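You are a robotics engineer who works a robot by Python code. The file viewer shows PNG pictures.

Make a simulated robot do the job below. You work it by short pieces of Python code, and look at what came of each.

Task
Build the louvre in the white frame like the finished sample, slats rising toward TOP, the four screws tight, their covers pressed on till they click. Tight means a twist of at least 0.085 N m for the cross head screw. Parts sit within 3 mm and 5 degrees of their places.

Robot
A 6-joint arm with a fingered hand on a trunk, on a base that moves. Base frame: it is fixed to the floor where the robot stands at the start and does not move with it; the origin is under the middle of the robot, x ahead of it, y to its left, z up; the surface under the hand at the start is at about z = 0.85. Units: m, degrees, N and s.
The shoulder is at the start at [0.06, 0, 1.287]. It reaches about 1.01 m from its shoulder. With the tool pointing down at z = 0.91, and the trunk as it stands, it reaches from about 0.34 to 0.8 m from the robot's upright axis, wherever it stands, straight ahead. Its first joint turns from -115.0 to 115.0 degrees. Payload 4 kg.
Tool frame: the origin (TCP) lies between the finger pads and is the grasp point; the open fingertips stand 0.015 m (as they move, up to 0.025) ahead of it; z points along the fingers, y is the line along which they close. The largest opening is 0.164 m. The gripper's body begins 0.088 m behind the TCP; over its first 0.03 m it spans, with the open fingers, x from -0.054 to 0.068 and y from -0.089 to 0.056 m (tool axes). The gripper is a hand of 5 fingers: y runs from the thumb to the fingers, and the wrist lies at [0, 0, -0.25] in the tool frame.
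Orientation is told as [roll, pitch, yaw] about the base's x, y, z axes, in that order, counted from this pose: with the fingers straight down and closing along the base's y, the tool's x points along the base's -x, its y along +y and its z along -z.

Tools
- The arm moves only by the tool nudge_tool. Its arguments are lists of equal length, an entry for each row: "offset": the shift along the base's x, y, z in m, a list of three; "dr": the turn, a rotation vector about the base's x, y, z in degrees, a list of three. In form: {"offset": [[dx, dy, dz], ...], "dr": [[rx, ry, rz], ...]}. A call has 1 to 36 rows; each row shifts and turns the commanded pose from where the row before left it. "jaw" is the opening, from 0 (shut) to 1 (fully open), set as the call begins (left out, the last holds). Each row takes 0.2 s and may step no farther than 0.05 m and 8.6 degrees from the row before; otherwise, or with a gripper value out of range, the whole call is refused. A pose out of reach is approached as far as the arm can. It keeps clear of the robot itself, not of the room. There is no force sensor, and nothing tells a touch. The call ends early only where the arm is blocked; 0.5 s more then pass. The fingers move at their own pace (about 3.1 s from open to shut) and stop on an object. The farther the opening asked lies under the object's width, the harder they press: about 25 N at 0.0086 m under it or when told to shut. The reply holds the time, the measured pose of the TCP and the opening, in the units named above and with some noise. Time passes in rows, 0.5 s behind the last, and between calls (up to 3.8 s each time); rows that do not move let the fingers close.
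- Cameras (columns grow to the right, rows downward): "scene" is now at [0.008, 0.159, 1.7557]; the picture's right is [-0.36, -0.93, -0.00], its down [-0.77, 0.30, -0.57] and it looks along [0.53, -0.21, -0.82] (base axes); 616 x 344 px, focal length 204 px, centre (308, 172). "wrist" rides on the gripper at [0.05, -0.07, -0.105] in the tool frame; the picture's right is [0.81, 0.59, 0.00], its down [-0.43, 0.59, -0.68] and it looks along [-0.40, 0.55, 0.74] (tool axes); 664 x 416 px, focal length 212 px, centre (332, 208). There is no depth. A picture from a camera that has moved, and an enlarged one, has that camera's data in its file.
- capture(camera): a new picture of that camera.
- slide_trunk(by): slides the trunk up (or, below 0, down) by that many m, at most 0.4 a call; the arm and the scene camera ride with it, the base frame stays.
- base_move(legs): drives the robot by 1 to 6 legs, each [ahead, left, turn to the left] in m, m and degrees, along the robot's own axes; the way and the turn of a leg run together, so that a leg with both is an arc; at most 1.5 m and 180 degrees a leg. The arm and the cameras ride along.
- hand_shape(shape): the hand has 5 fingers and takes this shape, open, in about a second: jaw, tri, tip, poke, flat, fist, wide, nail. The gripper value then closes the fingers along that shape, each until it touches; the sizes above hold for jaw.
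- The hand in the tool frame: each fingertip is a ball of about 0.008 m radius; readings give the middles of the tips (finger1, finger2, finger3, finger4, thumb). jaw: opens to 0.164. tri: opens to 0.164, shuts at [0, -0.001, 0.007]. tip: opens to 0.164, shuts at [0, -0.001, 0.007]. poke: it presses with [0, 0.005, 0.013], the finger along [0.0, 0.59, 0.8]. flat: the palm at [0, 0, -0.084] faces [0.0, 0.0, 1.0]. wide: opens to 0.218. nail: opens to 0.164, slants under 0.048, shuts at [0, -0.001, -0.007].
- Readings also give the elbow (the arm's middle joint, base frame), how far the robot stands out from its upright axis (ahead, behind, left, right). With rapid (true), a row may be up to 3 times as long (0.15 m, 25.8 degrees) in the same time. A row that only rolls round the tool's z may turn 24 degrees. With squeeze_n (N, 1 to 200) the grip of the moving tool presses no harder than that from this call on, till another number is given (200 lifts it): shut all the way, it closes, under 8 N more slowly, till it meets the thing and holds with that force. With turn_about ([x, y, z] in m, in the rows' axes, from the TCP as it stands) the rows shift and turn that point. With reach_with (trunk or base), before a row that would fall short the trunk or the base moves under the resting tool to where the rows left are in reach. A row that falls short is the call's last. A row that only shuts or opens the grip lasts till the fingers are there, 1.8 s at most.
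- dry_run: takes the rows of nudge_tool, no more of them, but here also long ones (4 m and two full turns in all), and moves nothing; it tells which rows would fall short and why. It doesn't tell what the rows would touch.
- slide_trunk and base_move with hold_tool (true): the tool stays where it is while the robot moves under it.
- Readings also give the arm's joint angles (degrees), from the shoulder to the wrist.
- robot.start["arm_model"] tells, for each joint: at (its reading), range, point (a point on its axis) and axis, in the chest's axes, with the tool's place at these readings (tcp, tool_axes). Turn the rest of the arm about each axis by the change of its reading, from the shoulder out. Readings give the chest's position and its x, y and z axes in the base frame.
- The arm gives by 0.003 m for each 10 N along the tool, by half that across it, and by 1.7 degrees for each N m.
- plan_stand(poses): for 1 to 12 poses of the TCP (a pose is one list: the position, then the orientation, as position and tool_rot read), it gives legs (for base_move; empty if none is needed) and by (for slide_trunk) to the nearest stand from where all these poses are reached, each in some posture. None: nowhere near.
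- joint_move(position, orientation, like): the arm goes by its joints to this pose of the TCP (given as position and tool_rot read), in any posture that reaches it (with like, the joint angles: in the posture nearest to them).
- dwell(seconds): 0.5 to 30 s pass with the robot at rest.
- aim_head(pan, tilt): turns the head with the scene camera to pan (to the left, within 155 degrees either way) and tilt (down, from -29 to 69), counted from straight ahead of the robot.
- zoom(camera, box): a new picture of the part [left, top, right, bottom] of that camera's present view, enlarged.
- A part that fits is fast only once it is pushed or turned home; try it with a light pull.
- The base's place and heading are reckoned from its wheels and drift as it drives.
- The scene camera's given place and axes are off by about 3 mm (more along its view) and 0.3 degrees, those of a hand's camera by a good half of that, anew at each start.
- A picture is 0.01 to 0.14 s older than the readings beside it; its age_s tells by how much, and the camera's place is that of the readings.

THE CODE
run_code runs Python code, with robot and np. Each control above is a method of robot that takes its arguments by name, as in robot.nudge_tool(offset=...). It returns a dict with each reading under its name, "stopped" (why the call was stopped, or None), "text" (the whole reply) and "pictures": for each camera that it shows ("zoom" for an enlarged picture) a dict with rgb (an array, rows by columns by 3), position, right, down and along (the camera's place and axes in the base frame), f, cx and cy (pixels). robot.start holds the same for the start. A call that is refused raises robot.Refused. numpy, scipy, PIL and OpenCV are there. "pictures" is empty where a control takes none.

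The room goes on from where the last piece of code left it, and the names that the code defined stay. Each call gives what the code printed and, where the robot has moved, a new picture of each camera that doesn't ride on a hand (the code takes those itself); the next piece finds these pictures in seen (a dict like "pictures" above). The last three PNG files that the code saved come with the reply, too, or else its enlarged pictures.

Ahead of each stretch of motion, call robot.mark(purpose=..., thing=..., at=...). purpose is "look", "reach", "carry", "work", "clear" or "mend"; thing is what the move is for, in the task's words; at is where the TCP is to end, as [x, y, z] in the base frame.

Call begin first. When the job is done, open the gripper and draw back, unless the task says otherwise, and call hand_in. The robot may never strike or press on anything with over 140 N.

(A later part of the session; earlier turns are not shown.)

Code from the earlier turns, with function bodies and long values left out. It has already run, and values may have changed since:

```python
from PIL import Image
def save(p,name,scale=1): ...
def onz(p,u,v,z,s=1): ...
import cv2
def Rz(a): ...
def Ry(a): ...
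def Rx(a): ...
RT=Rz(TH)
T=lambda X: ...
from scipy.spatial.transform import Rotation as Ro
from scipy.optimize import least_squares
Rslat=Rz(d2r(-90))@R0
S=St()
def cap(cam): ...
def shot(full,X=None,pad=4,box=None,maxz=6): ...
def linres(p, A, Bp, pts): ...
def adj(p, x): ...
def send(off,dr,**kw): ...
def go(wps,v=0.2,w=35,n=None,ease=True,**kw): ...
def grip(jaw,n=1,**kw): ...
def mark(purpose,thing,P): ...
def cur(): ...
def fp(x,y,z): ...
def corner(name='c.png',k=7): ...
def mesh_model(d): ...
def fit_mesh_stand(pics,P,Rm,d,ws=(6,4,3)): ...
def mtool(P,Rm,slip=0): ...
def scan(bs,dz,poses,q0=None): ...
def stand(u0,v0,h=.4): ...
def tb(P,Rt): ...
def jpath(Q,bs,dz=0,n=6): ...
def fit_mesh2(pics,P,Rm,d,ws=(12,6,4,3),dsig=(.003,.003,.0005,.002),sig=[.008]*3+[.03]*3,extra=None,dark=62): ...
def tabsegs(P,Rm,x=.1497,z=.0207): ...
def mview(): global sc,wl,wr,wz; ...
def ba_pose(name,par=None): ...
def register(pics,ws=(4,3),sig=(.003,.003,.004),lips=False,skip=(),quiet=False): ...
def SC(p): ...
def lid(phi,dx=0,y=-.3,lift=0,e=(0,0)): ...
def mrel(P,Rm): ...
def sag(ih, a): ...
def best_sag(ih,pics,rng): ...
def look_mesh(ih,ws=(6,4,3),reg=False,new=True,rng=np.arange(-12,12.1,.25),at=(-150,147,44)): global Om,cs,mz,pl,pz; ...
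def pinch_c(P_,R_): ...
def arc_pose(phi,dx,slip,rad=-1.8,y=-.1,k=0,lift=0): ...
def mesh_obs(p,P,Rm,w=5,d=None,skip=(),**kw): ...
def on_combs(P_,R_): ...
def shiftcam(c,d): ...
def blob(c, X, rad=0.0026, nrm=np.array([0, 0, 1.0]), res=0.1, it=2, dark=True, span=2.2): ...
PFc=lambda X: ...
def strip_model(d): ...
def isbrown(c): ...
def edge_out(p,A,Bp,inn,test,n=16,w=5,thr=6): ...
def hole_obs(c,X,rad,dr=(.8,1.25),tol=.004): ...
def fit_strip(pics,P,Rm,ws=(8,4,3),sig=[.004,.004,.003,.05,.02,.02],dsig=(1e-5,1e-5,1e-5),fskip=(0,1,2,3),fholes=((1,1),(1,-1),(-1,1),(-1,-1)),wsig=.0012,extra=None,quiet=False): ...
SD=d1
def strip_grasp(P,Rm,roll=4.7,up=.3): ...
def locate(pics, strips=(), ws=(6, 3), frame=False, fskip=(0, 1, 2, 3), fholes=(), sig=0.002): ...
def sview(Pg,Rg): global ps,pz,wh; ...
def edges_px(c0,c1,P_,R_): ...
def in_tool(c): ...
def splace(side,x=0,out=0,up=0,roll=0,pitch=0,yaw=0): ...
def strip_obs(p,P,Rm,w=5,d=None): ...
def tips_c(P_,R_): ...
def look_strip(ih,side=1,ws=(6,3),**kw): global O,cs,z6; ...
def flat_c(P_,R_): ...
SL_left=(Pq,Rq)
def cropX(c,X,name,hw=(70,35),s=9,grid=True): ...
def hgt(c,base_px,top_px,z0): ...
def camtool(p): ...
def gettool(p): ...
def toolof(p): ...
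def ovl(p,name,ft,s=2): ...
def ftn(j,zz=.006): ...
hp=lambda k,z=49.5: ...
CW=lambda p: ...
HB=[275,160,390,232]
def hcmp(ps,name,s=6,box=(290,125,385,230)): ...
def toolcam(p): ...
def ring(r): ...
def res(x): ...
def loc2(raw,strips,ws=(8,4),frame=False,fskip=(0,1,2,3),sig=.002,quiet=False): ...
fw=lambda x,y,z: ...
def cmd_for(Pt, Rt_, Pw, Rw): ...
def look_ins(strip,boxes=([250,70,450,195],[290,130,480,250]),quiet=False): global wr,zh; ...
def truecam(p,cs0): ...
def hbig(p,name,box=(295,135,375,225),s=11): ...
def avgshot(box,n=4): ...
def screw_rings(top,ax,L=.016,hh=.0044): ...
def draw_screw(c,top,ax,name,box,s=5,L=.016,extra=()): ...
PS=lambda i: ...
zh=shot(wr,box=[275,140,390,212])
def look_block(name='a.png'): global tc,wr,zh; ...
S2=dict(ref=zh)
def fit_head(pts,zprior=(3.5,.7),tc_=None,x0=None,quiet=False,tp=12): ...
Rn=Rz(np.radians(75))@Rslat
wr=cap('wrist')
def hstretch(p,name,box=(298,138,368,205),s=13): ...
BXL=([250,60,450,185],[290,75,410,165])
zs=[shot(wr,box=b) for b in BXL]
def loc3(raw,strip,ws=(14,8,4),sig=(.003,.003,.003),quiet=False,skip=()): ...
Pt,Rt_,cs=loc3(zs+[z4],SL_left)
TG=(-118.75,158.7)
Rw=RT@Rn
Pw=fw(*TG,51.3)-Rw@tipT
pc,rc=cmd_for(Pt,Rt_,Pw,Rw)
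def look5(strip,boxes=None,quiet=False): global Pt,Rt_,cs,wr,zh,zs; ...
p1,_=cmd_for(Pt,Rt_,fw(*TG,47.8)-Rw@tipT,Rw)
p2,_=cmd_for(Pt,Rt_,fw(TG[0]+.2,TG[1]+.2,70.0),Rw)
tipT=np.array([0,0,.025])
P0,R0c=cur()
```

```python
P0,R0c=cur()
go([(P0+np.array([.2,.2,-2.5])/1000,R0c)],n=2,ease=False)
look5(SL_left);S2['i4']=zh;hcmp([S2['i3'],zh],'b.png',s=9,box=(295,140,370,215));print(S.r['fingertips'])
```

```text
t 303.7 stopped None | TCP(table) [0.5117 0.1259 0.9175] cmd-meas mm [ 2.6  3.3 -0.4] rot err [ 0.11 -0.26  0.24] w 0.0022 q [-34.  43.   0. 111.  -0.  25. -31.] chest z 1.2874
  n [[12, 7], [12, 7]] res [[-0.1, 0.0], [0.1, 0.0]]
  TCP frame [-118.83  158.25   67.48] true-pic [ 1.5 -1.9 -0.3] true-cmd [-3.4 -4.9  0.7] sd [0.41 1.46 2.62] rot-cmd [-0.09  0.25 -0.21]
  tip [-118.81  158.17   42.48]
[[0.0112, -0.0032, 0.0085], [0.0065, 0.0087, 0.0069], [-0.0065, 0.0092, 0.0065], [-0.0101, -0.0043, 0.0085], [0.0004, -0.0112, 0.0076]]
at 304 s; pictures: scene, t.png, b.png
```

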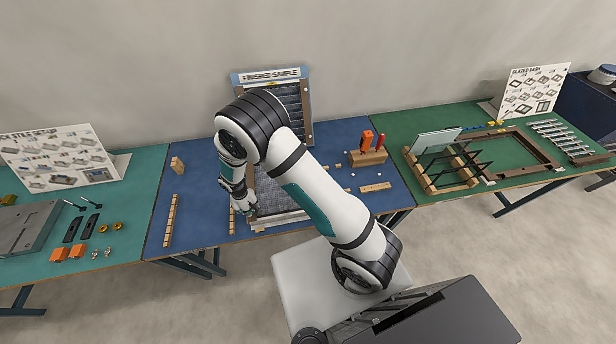

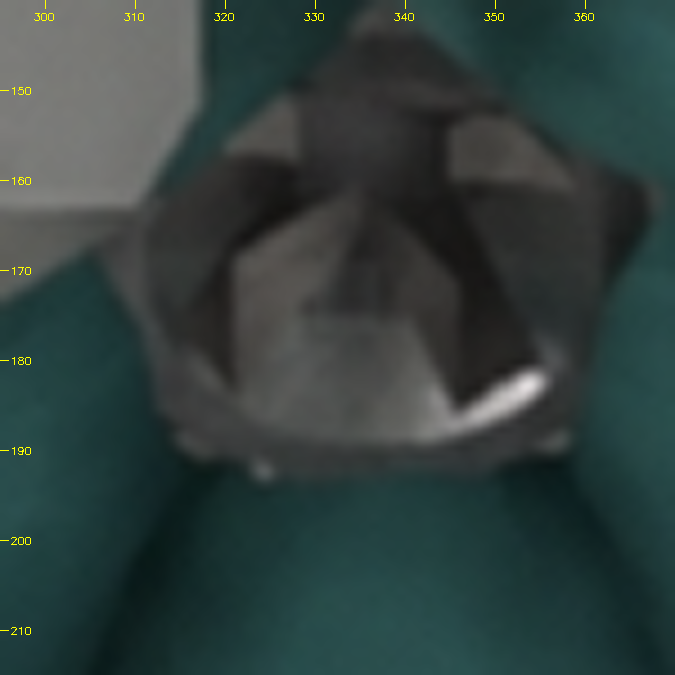

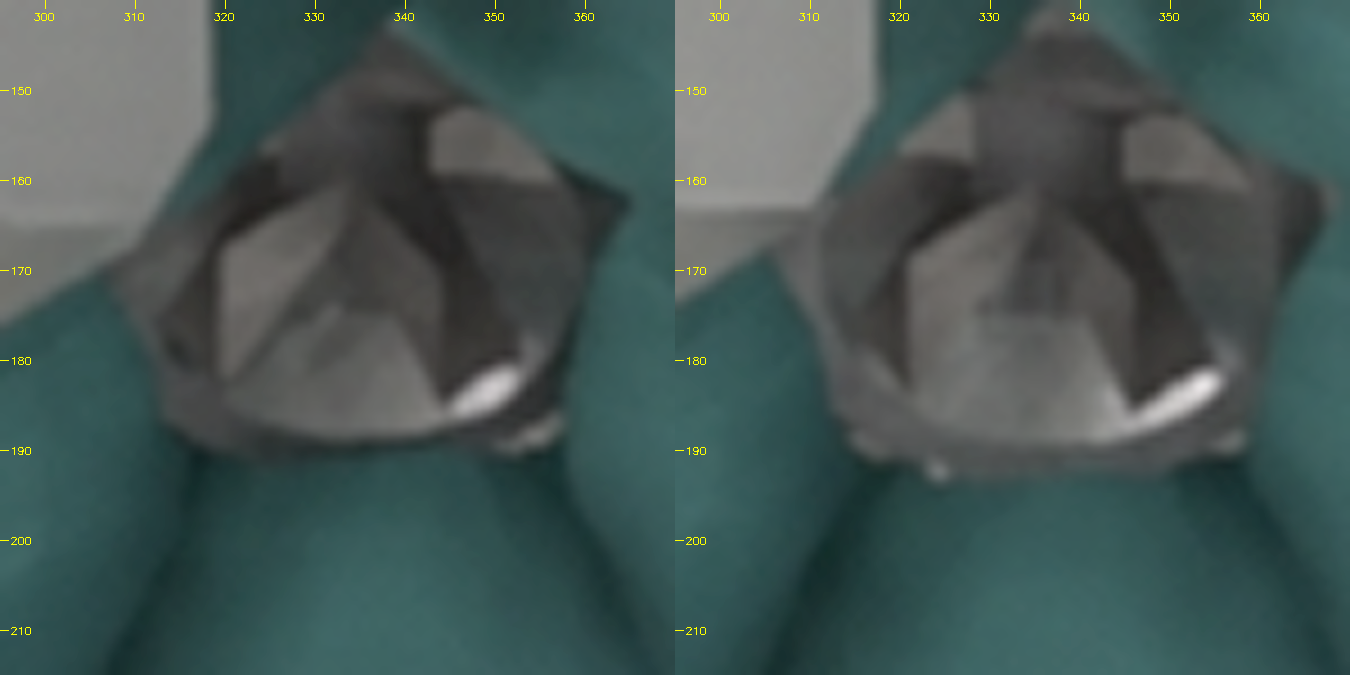

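```python
def strip_local(c,P_,R_,end,w):
    L,W=SD[0]/2,SD[1]/2;x0,x1=sorted((end*(L-.003),end*(L-.10)));out=[]
    cl=R_.T@(c['position']-P_)
    for j,a,b,inn,n in((0,[x0,-W,0],[x1,-W,0],[0,1,0],40),(2,[x0,W,0],[x1,W,0],[0,-1,0],40),(1,[end*L,-W+.003,0],[end*L,W-.003,0],[-end,0,0],14)):
        a,b,inn=np.array(a,float),np.array(b,float),np.array(inn,float)
        dz=np.array([0,0,-.003]) if (cl-a)@inn<0 else np.zeros(3)
        q=edge_out(c,P_+R_@a,P_+R_@b,R_@inn,isbrown,n=n,w=w)
        if len(q)>=3: out.append((P_+R_@(a+dz),P_+R_@(b+dz),q))
    return out
```

```text
at 304 s; pictures: none, as the robot has not moved
```

```python
def isbrown(c): return (c[:,0]>c[:,2]+10)&(c[:,0]>c[:,1]+5)&(c[:,0]<c[:,1]*1.5)&(c[:,0]>55)&(c[:,1]<c[:,2]*1.5)
def loc3(raw,strip,ws=(22,10,6),sig=(.003,.003,.003),quiet=False,end=None):
    pics=[CW(p) for p in raw];P_,R_=strip;end=end or np.sign((R_.T@(S.P-P_))[0])
    sg=np.r_[sig,[.002]*3];x=np.zeros(6)
    for w in ws:
        cs=[adj(c,x*sg) for c in pics];E=[strip_local(c,P_,R_,end,w) for c in cs]
        def res(x):
            r=np.concatenate([linres(adj(c,x*sg),*e) for c,ee in zip(pics,E) for e in ee])/(.6 if w<8 else 1.5);return np.r_[np.sign(r)*np.sqrt(np.log1p(r*r))*.5,x]
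        o=least_squares(res,x);x=o.x
    cs=[adj(c,x*sg) for c in pics];c0,c1=pics[0],cs[0];A0=np.array([c0['right'],c0['down'],c0['along']]).T;A1_=np.array([c1['right'],c1['down'],c1['along']]).T;dR=A1_@A0.T
    P0_,R0_=toolof(raw[0]);Pt=c1['position']+dR@(P0_-c0['position']);S.E=E
    if not quiet:
        print('  n',[[len(e[2]) for e in ee] for ee in E],'res',[[round(float(np.median(linres(c,*e))),1) for e in ee] for c,ee in zip(cs,E)])
        print('  TCP frame',PFc(Pt),'true-pic',(T(Pt-P0_)*1000).round(1),'true-cmd',(T(Pt-S.cP)*1000).round(1),'sd',(np.sqrt(np.diag(np.linalg.inv(o.jac.T@o.jac)))*sg*1000).round(2)[:3],'rot-cmd',np.degrees(T(Ro.from_matrix(dR@R0_@S.cR.T).as_rotvec())).round(2))
    return Pt,dR@R0_,cs
def showE(k=0,name='a.png'):
    c=cs[k];im=cv2.resize(c['rgb'],None,fx=2,fy=2,interpolation=cv2.INTER_CUBIC)
    for a,b,q in S.E[k]:
        for p_ in q*2: cv2.circle(im,(int(p_[0]),int(p_[1])),2,(255,255,0),-1)
    Image.fromarray(im).save(name)
Pt,Rt_,cs=loc3(zs,SL_left);showE()
```

```text
n [[7, 19, 14], [7, 19, 14]] res [[0.0, 0.1, -0.1], [-0.0, 0.0, 0.1]]
  TCP frame [-118.73  158.47   66.58] true-pic [ 1.6 -1.7 -1.2] true-cmd [-3.2 -4.7 -0.3] sd [0.26 0.29 0.24] rot-cmd [-0.09  0.25 -0.2 ]
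at 304 s; pictures: a.png
```

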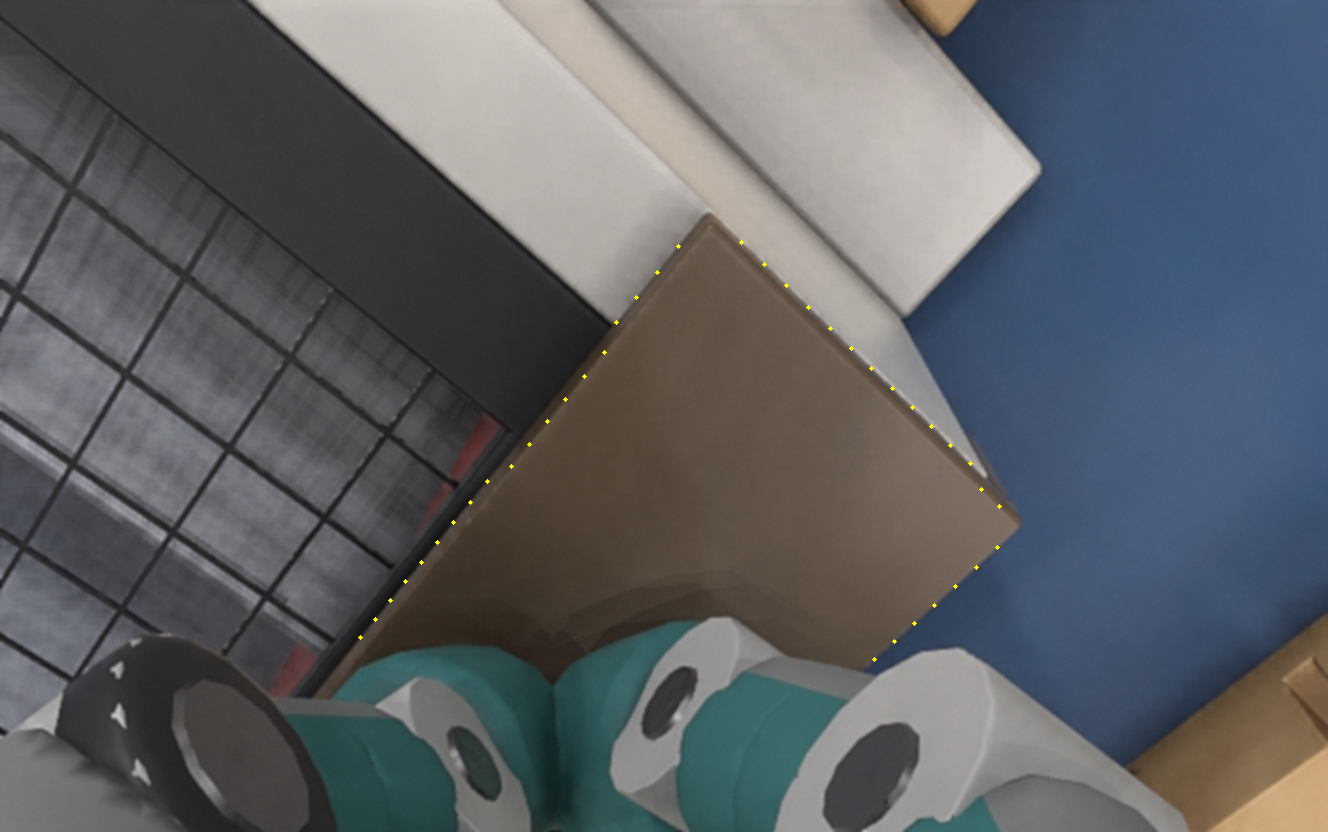

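```python
def roll(deg,n):
    zt=S.cR[:,2];w=np.ones(n);w[0]=.6;w[-1]=.6;w=w/w.sum()*deg
    return send(np.zeros((n,3)),w[:,None]*zt[None])
roll(180,9)
wr=cap('wrist');zh=shot(wr,box=HB);S2['t1']=zh;hcmp([S2['i4'],zh],'b.png',s=9,box=(295,140,370,215));print(S.r['fingertips']);save(wr,'wr.png',2)
```

```text
t 305.9 stopped None | TCP(table) [0.5114 0.1261 0.9176] cmd-meas mm [ 2.9  3.1 -0.5] rot err [0.09 0.05 0.04] w 0.0021 q [-34.  43.   0. 112.  -1.  25. 150.] chest z 1.2873
[[0.01, -0.0035, 0.0069], [0.0069, 0.0081, 0.0082], [-0.005, 0.0097, 0.0077], [-0.0098, -0.0022, 0.0085], [-0.0001, -0.0097, 0.0072]]
at 306 s; pictures: scene, t.png, b.png, wr.png
```

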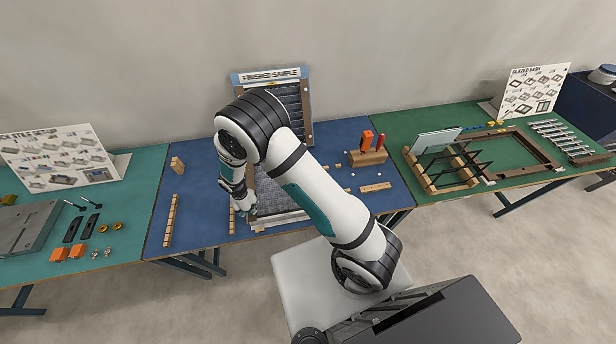

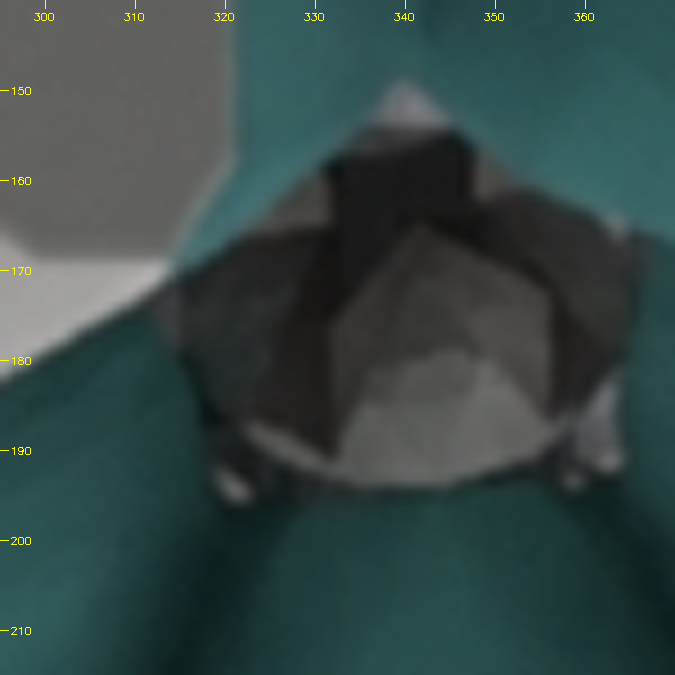

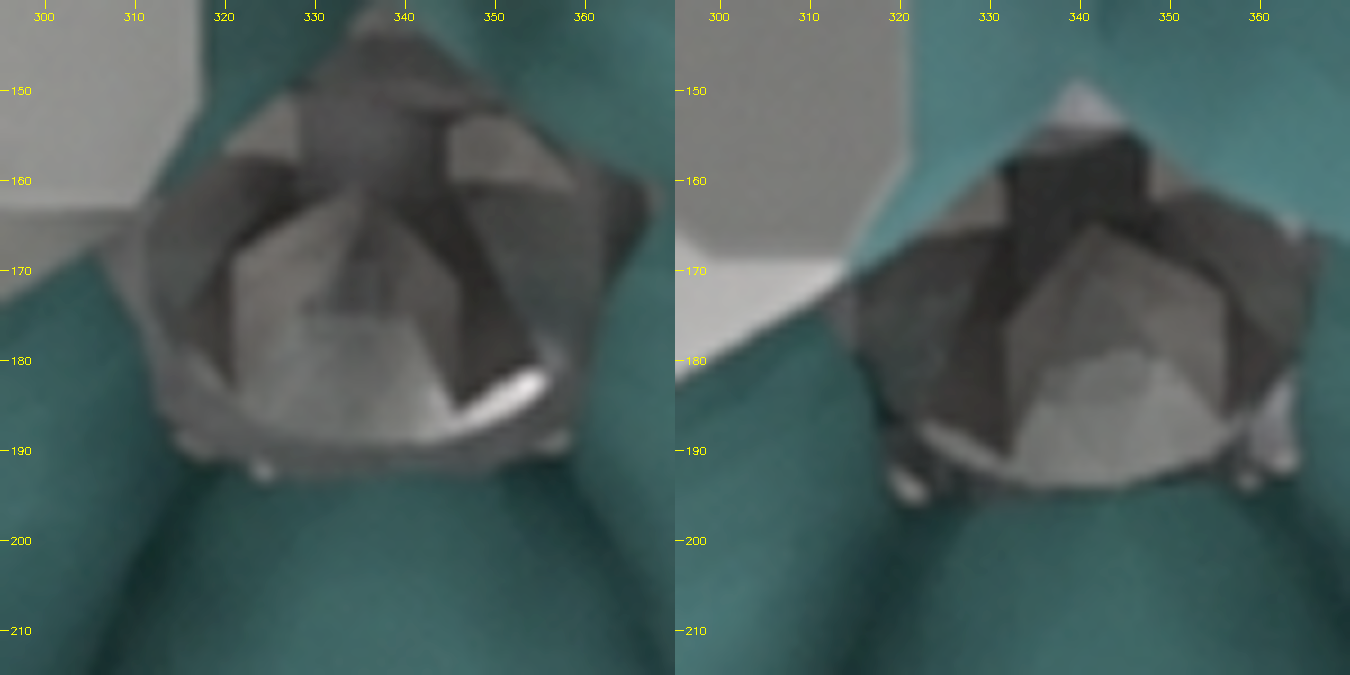

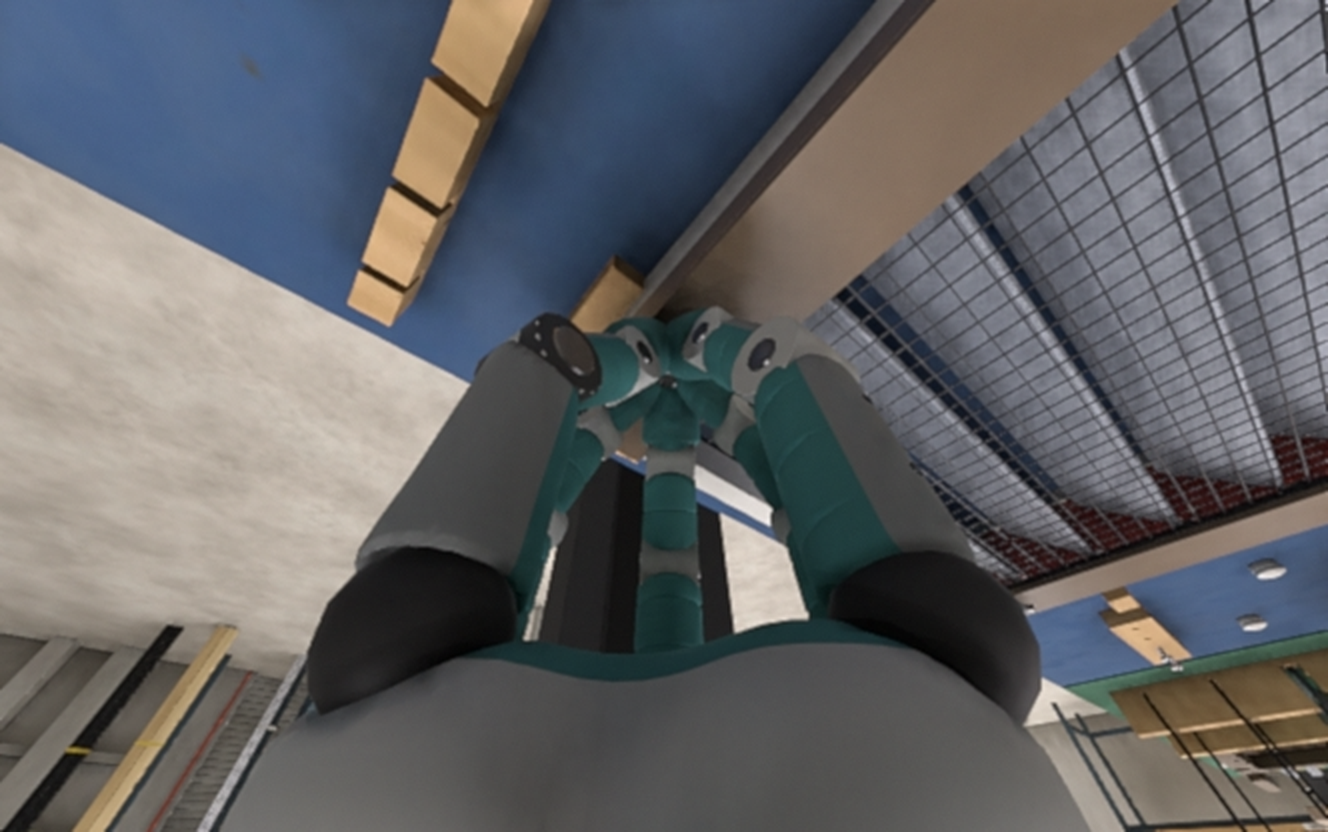

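```python
z0=shot(wr,box=[330,40,560,184])
P0,R0c=cur()
go([(P0+np.array([0,0,4.5])/1000,R0c)],n=2,ease=False)
wr=cap('wrist');zh=shot(wr,box=HB);S2['t2']=zh;hcmp([S2['t1'],zh],'b.png',s=9,box=(295,140,370,215));print(S.r['fingertips'])
z1=shot(wr,box=[330,40,560,184])
Image.fromarray(np.vstack([z0['rgb'],z1['rgb']])).save('a.png')
```

```text
t 306.4 stopped None | TCP(table) [0.5099 0.1272 0.9198] cmd-meas mm [4.4 2.  1.8] rot err [0.19 0.02 0.14] w 0.0021 q [-34.  43.   0. 112.  -1.  25. 150.] chest z 1.2872
[[0.01, -0.0035, 0.0069], [0.0069, 0.0081, 0.0082], [-0.0061, 0.0095, 0.0079], [-0.0102, -0.0039, 0.0078], [-0.0001, -0.0097, 0.0072]]
at 306 s; pictures: scene, t.png, b.png, a.png
```

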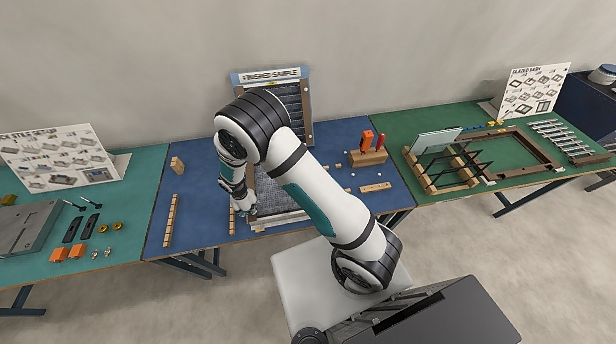

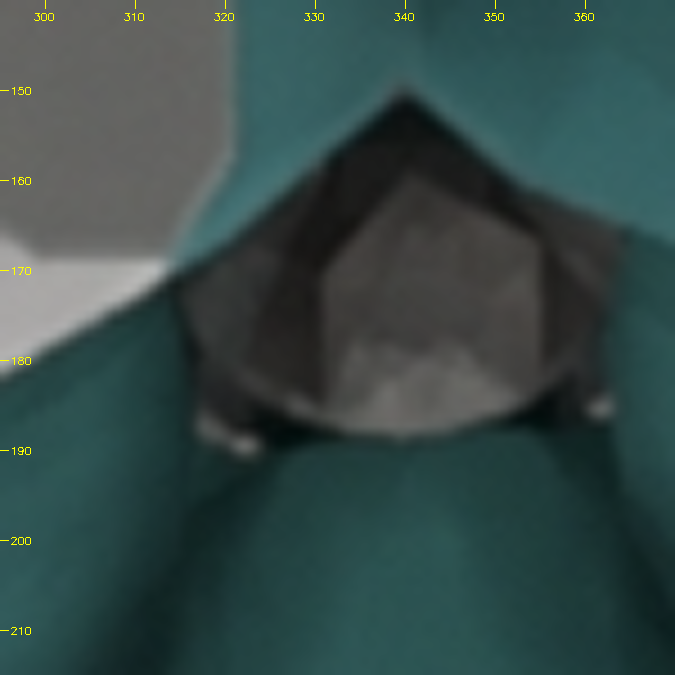

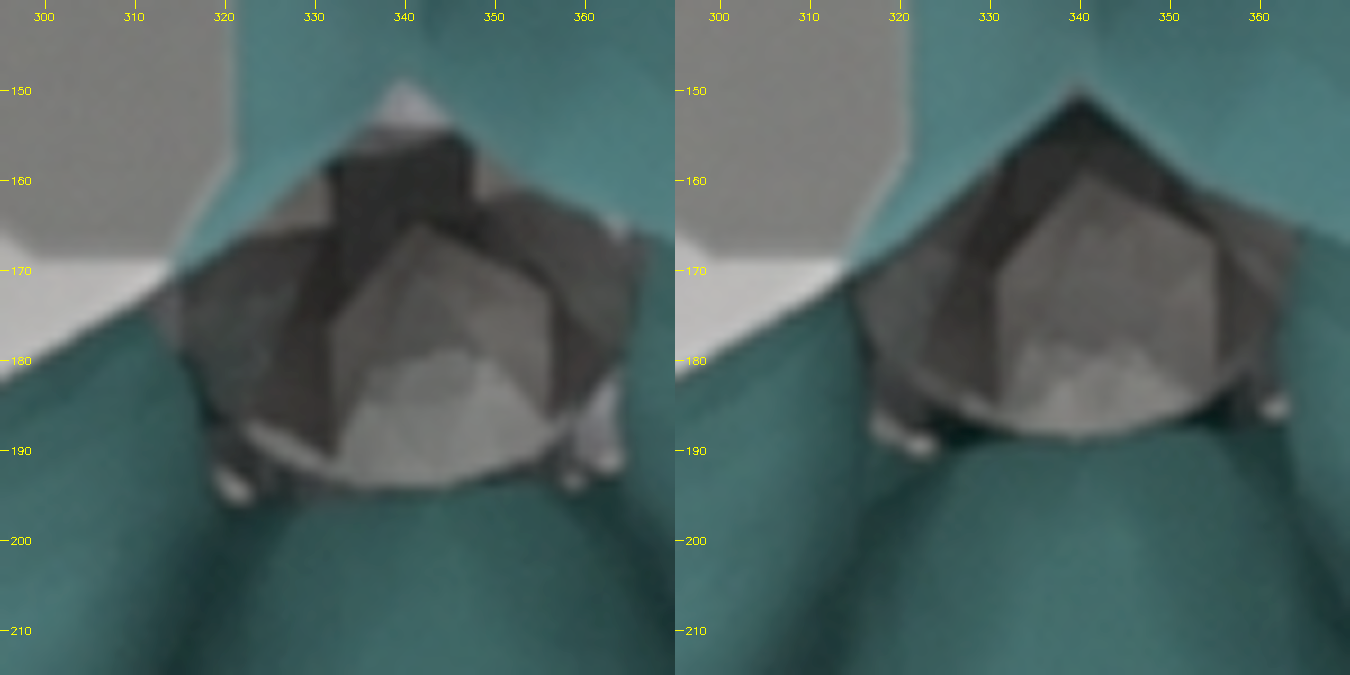

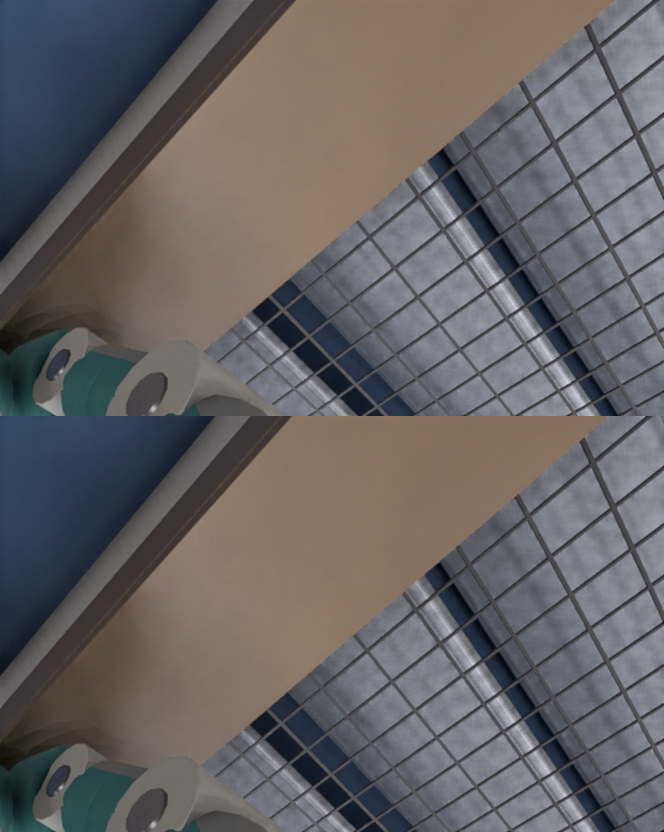

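```python
P0,R0c=cur()
go([(P0+np.array([0,0,3.0])/1000,R0c)],n=2,ease=False)
wr=cap('wrist');zh=shot(wr,box=HB);S2['t3']=zh;hcmp([S2['t2'],zh],'b.png',s=9,box=(295,140,370,215));print(S.r['fingertips'])
z2=shot(wr,box=[330,40,560,184])
Image.fromarray(np.vstack([z1['rgb'],z2['rgb']])).save('a.png')
```

```text
t 307.3 stopped None | TCP(table) [0.5105 0.1263 0.924 ] cmd-meas mm [3.8 2.8 0.6] rot err [0.09 0.05 0.14] w 0.0027 q [-34.  42.   0. 112.  -1.  26. 150.] chest z 1.2874
[[0.009, -0.0041, 0.0069], [0.0066, 0.0069, 0.0073], [-0.0049, 0.0081, 0.0071], [-0.0089, -0.0027, 0.0062], [0.0001, -0.0094, 0.0064]]
at 307 s; pictures: scene, t.png, b.png, a.png
```

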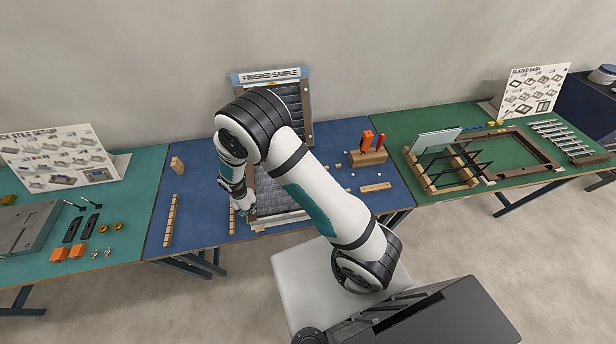

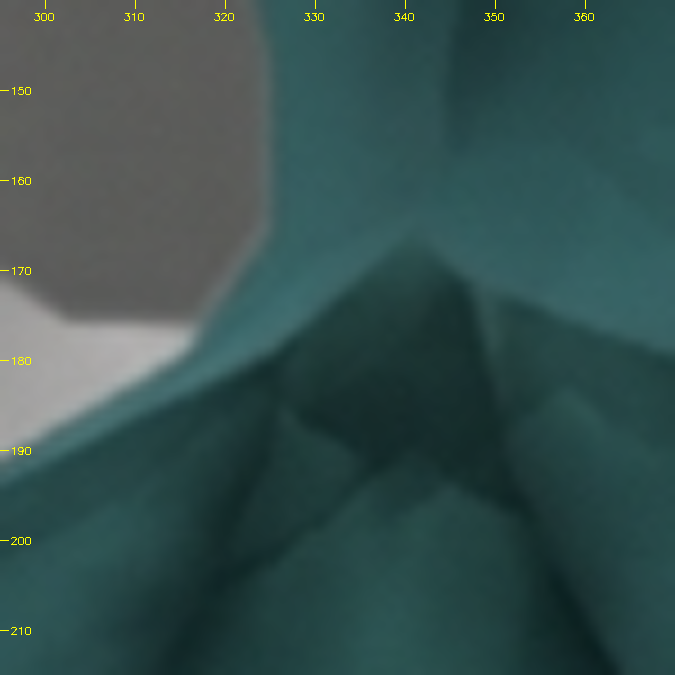

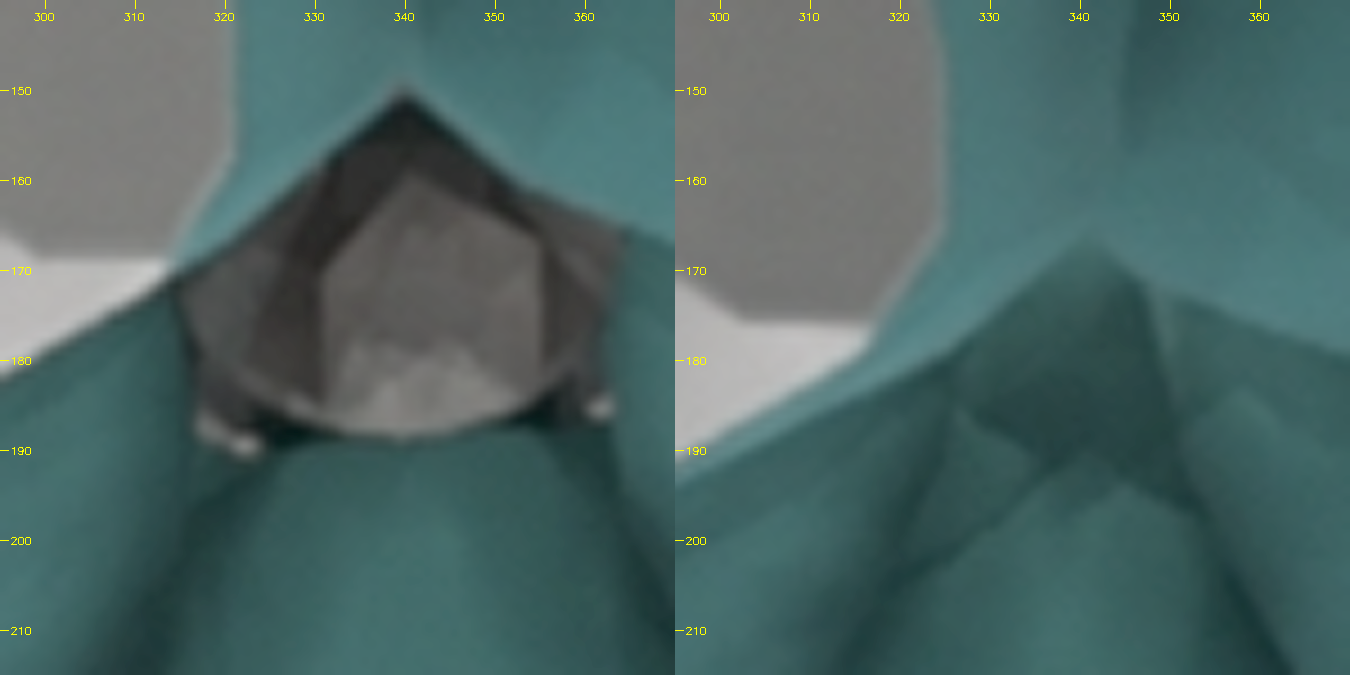

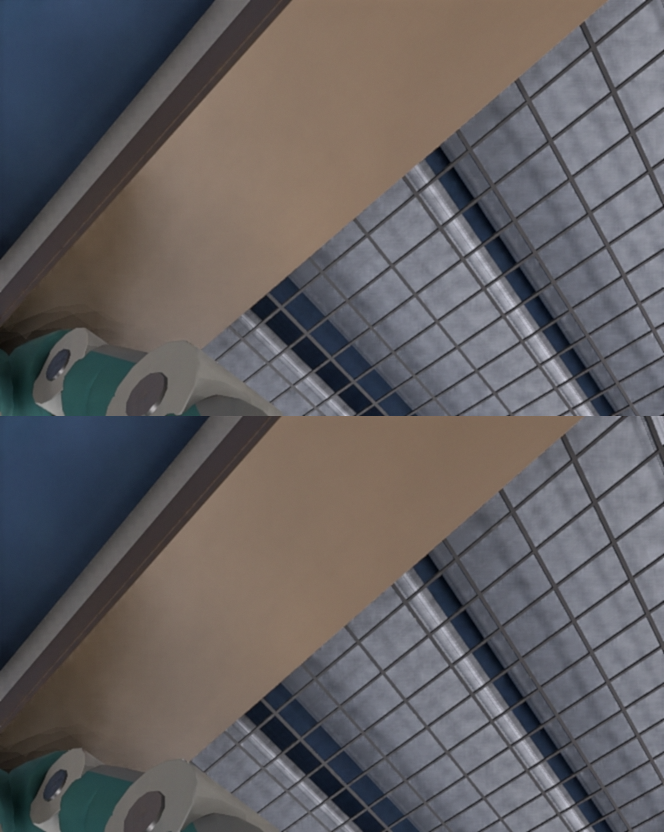

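```python
P0,R0c=cur();mark('clear','second screw',P0+[0,0,.02])
go([(P0+[0,0,.02],R0c)],n=3,ease=False,jaw=.14)
wr=cap('wrist');z4=shot(wr,box=[278,130,389,200]);save(z4,'a.png',2);S2['done']=z4
```

```text
t 308.3 stopped None | TCP(table) [0.5087 0.1275 0.9452] cmd-meas mm [ 5.7  1.6 -0.6] rot err [0.09 0.05 0.14] w 0.0216 q [-35.  39.   0. 113.  -1.  28. 150.] chest z 1.2873
at 308 s; pictures: scene, a.png
```

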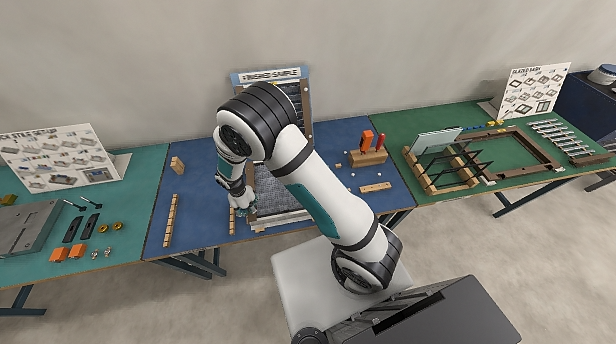

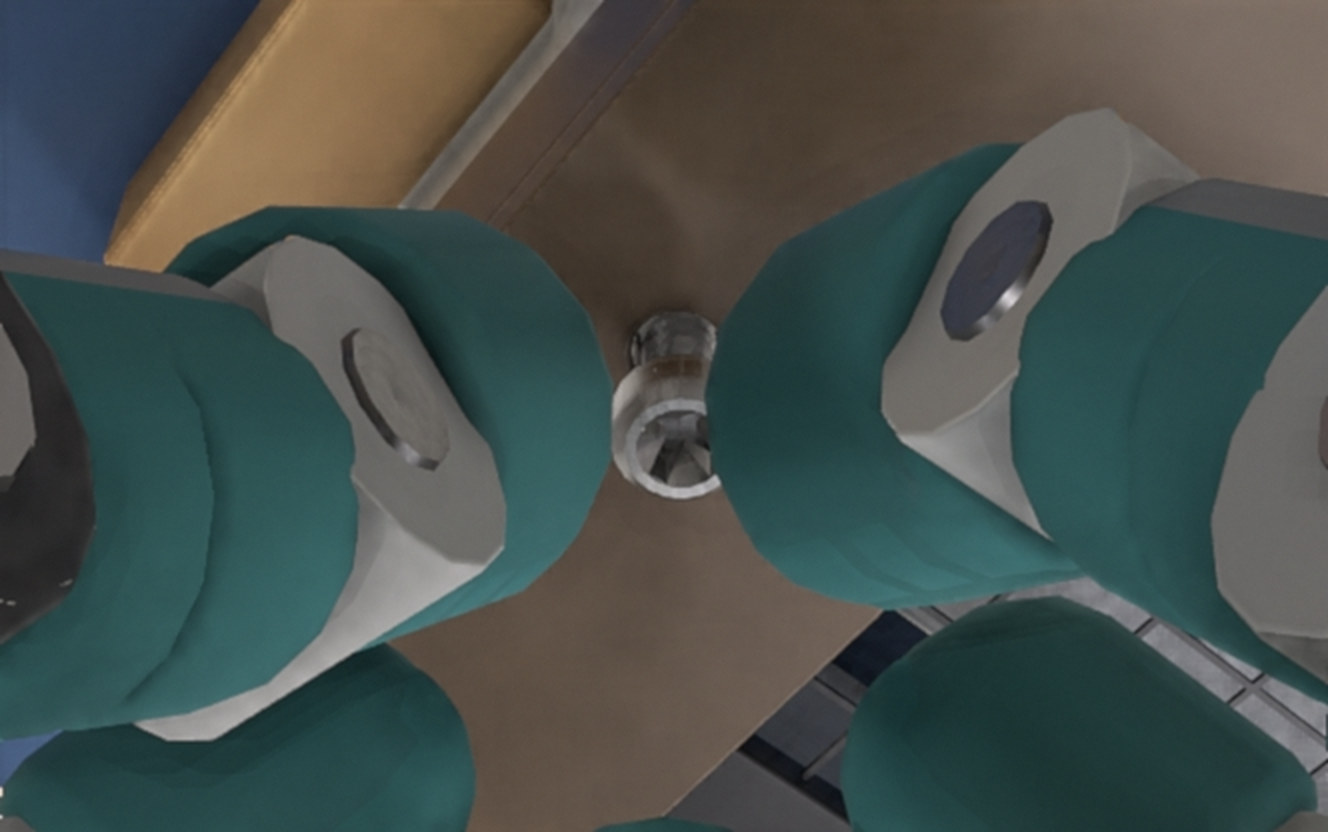

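```python
P0,R0c=cur();Rg=Rx(np.radians(-.2))@Ry(np.radians(-.1))@Rslat
PS=lambda i:np.array([.5372,-.4323-.0397*i,.8813]);Ph=PS(2)+[0,0,.011]
mark('reach','third screw',PS(2))
yaw=lambda a:Rz(np.radians(a))@Rslat
go([(P0+[.003,-.06,.012],yaw(-96)),(np.array([.533,-.30,.95]),yaw(-30)),(Ph+[0,.03,.03],yaw(-3)),(Ph+[0,.001,.014],Rg),(Ph,Rg)],v=.24,w=40)
wr=cap('wrist');zh=shot(wr,box=[275,140,390,212]);save(zh,'a.png',2);tc=toolcam(zh);print(T(toolof(zh)[0]),S.r['fingertips'])
zw=shot(wr,box=[230,60,490,223]);save(zw,'b.png',2)
```

```text
t 312.8 stopped None | TCP(table) [ 0.5322 -0.5144  0.8917] cmd-meas mm [5.  2.7 0.6] rot err [-0.1  -0.4   0.05] w 0.0218 q [ 50.  47.   0. 110.  -1.  23. -39.] chest z 1.2875
[ 0.5322 -0.5132  0.8911] [[0.018, -0.006, 0.0069], [0.0108, 0.0154, 0.0064], [-0.0113, 0.0158, 0.0066], [-0.0191, -0.0063, 0.0077], [0.0002, -0.0197, 0.0065]]
at 313 s; pictures: scene, a.png, b.png
```

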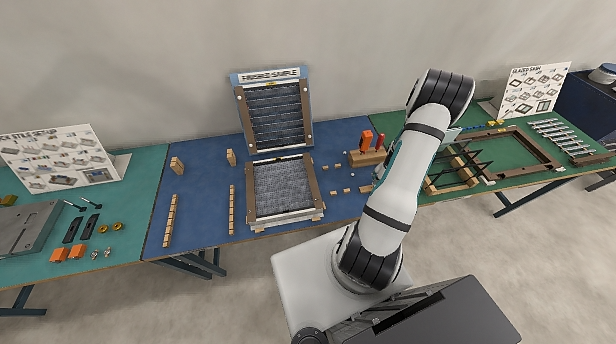

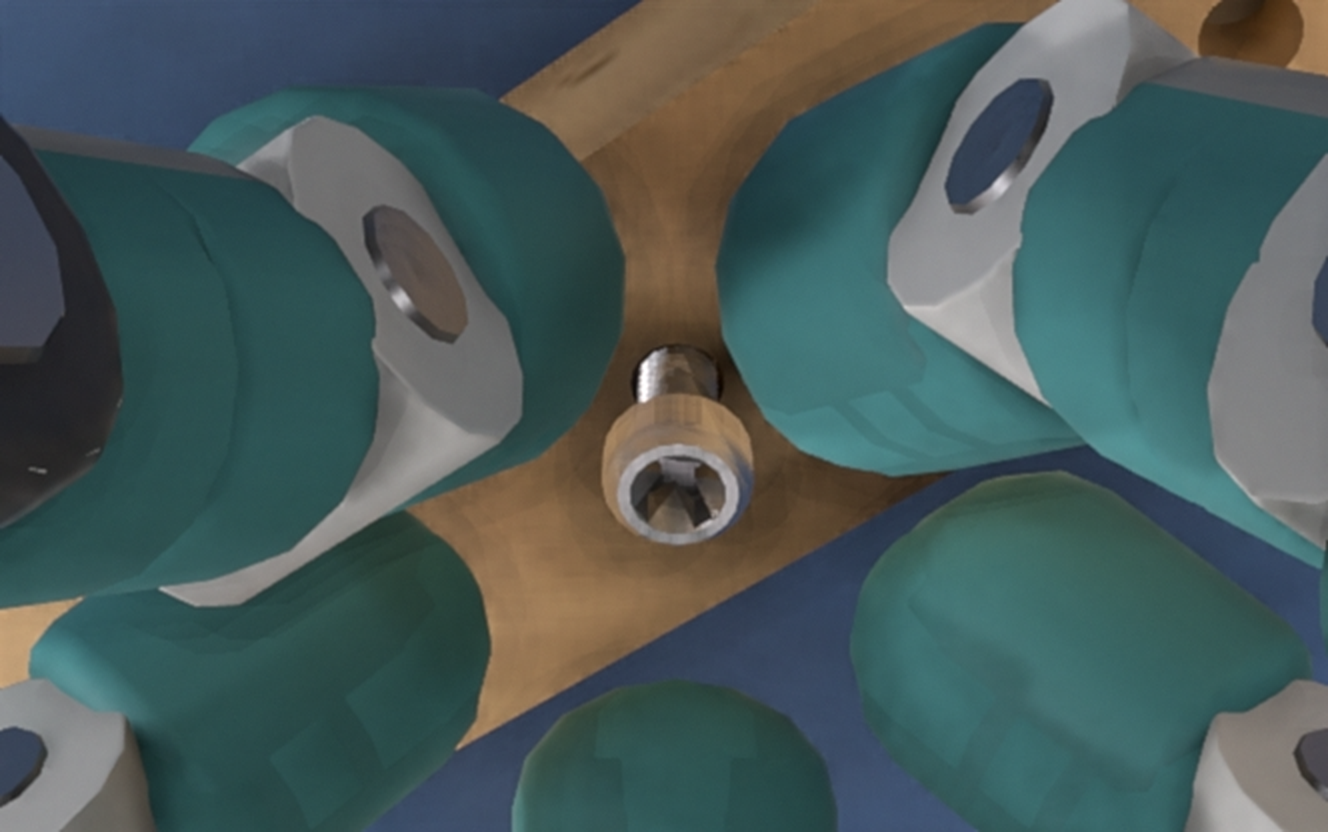

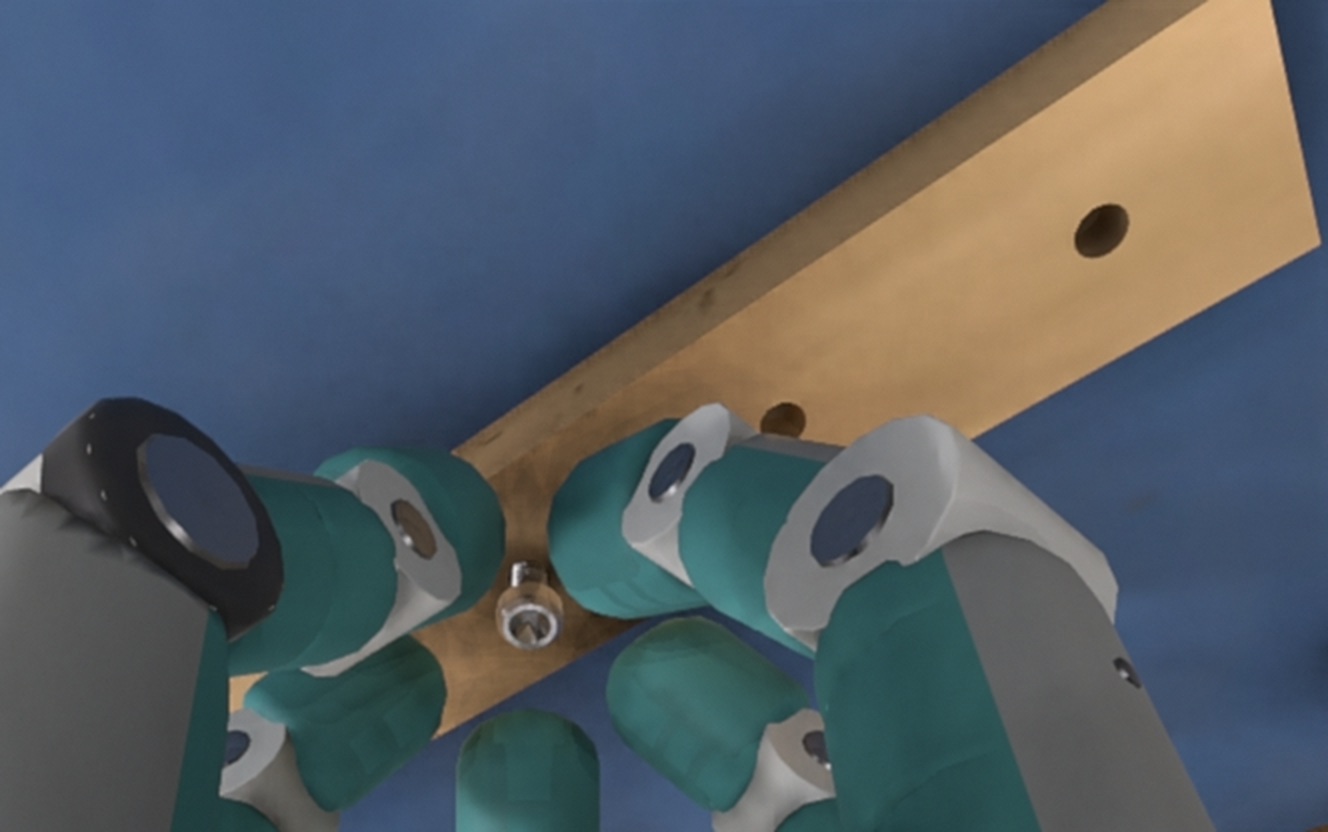

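```python
def block_off(zh,hole_px,head_px,zw,h1_px,n):
    c,cw=CW(zh),CW(zw);P_,R_=toolof(zh)
    f=lambda z:np.linalg.norm(onz(c,*hole_px,z)-onz(cw,*h1_px,z))-.0397*n
    from scipy.optimize import brentq
    z=brentq(f,.85,.88);hd=T(onz(c,*head_px,z+.0118)-P_);hl=T(onz(c,*hole_px,z)-P_)
    print('block z',round(z,4),'hole',(hl*1000).round(2),'head',(hd*1000).round(2),'tilt',np.degrees(T(Ro.from_matrix(R_@(RT@Rslat).T).as_rotvec())).round(2));return hd
hd=block_off(zh,(677/2,383/2),(678/2,494/2),zw,(1102/2,230/2),2)
P0,R0c=cur()
go([(P0+hd+[-.0002,0,.0034],R0c)],v=.025)
look_block()
```

```text
block z 0.866 hole [  0.59   0.17 -25.13] head [  0.66   0.16 -13.33] tilt [-0.09  0.21 -0.11]
t 313.8 stopped None | TCP(table) [ 0.5337 -0.5142  0.8823] cmd-meas mm [4.  2.6 0.1] rot err [-0.1  -0.4   0.05] w 0.0221 q [ 49.  48.   0. 110.  -1.  22. -39.] chest z 1.2876
[ 0.5343 -0.5128  0.8809]
at 314 s; pictures: scene, a.png
```

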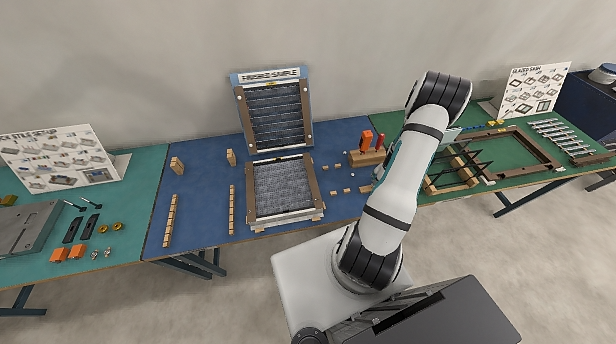

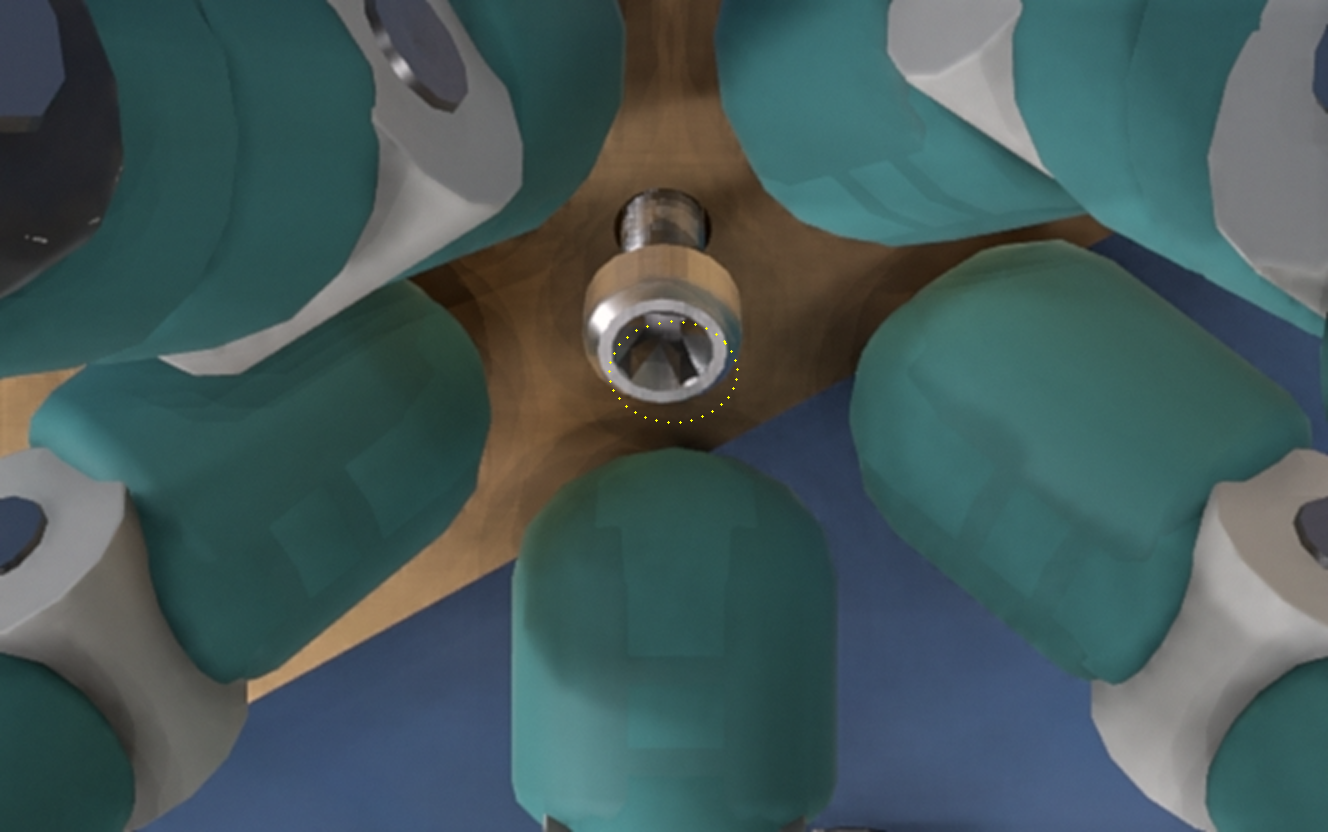

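```python
S3=dict(ref=zh)
grip(0,n=1,squeeze_n=2)
wr=cap('wrist');S3['g']=shot(wr,box=HB);print(S.r['fingertips'])
hcmp([S3['ref'],S3['g']],'b.png',s=8,box=(292,135,372,215))
```

```text
t 315.1 stopped None | TCP(table) [ 0.5346 -0.5135  0.8831] cmd-meas mm [ 3.1  2.  -0.7] rot err [-0.1  -0.3   0.05] w 0.0018 q [ 50.  48.   0. 110.  -0.  22. -39.] chest z 1.2875
[[0.0095, -0.003, 0.0088], [0.0062, 0.0071, 0.0086], [-0.007, 0.009, 0.0082], [-0.0112, -0.0041, 0.0079], [0.0, -0.0103, 0.0074]]
at 315 s; pictures: scene, t.png, b.png
```

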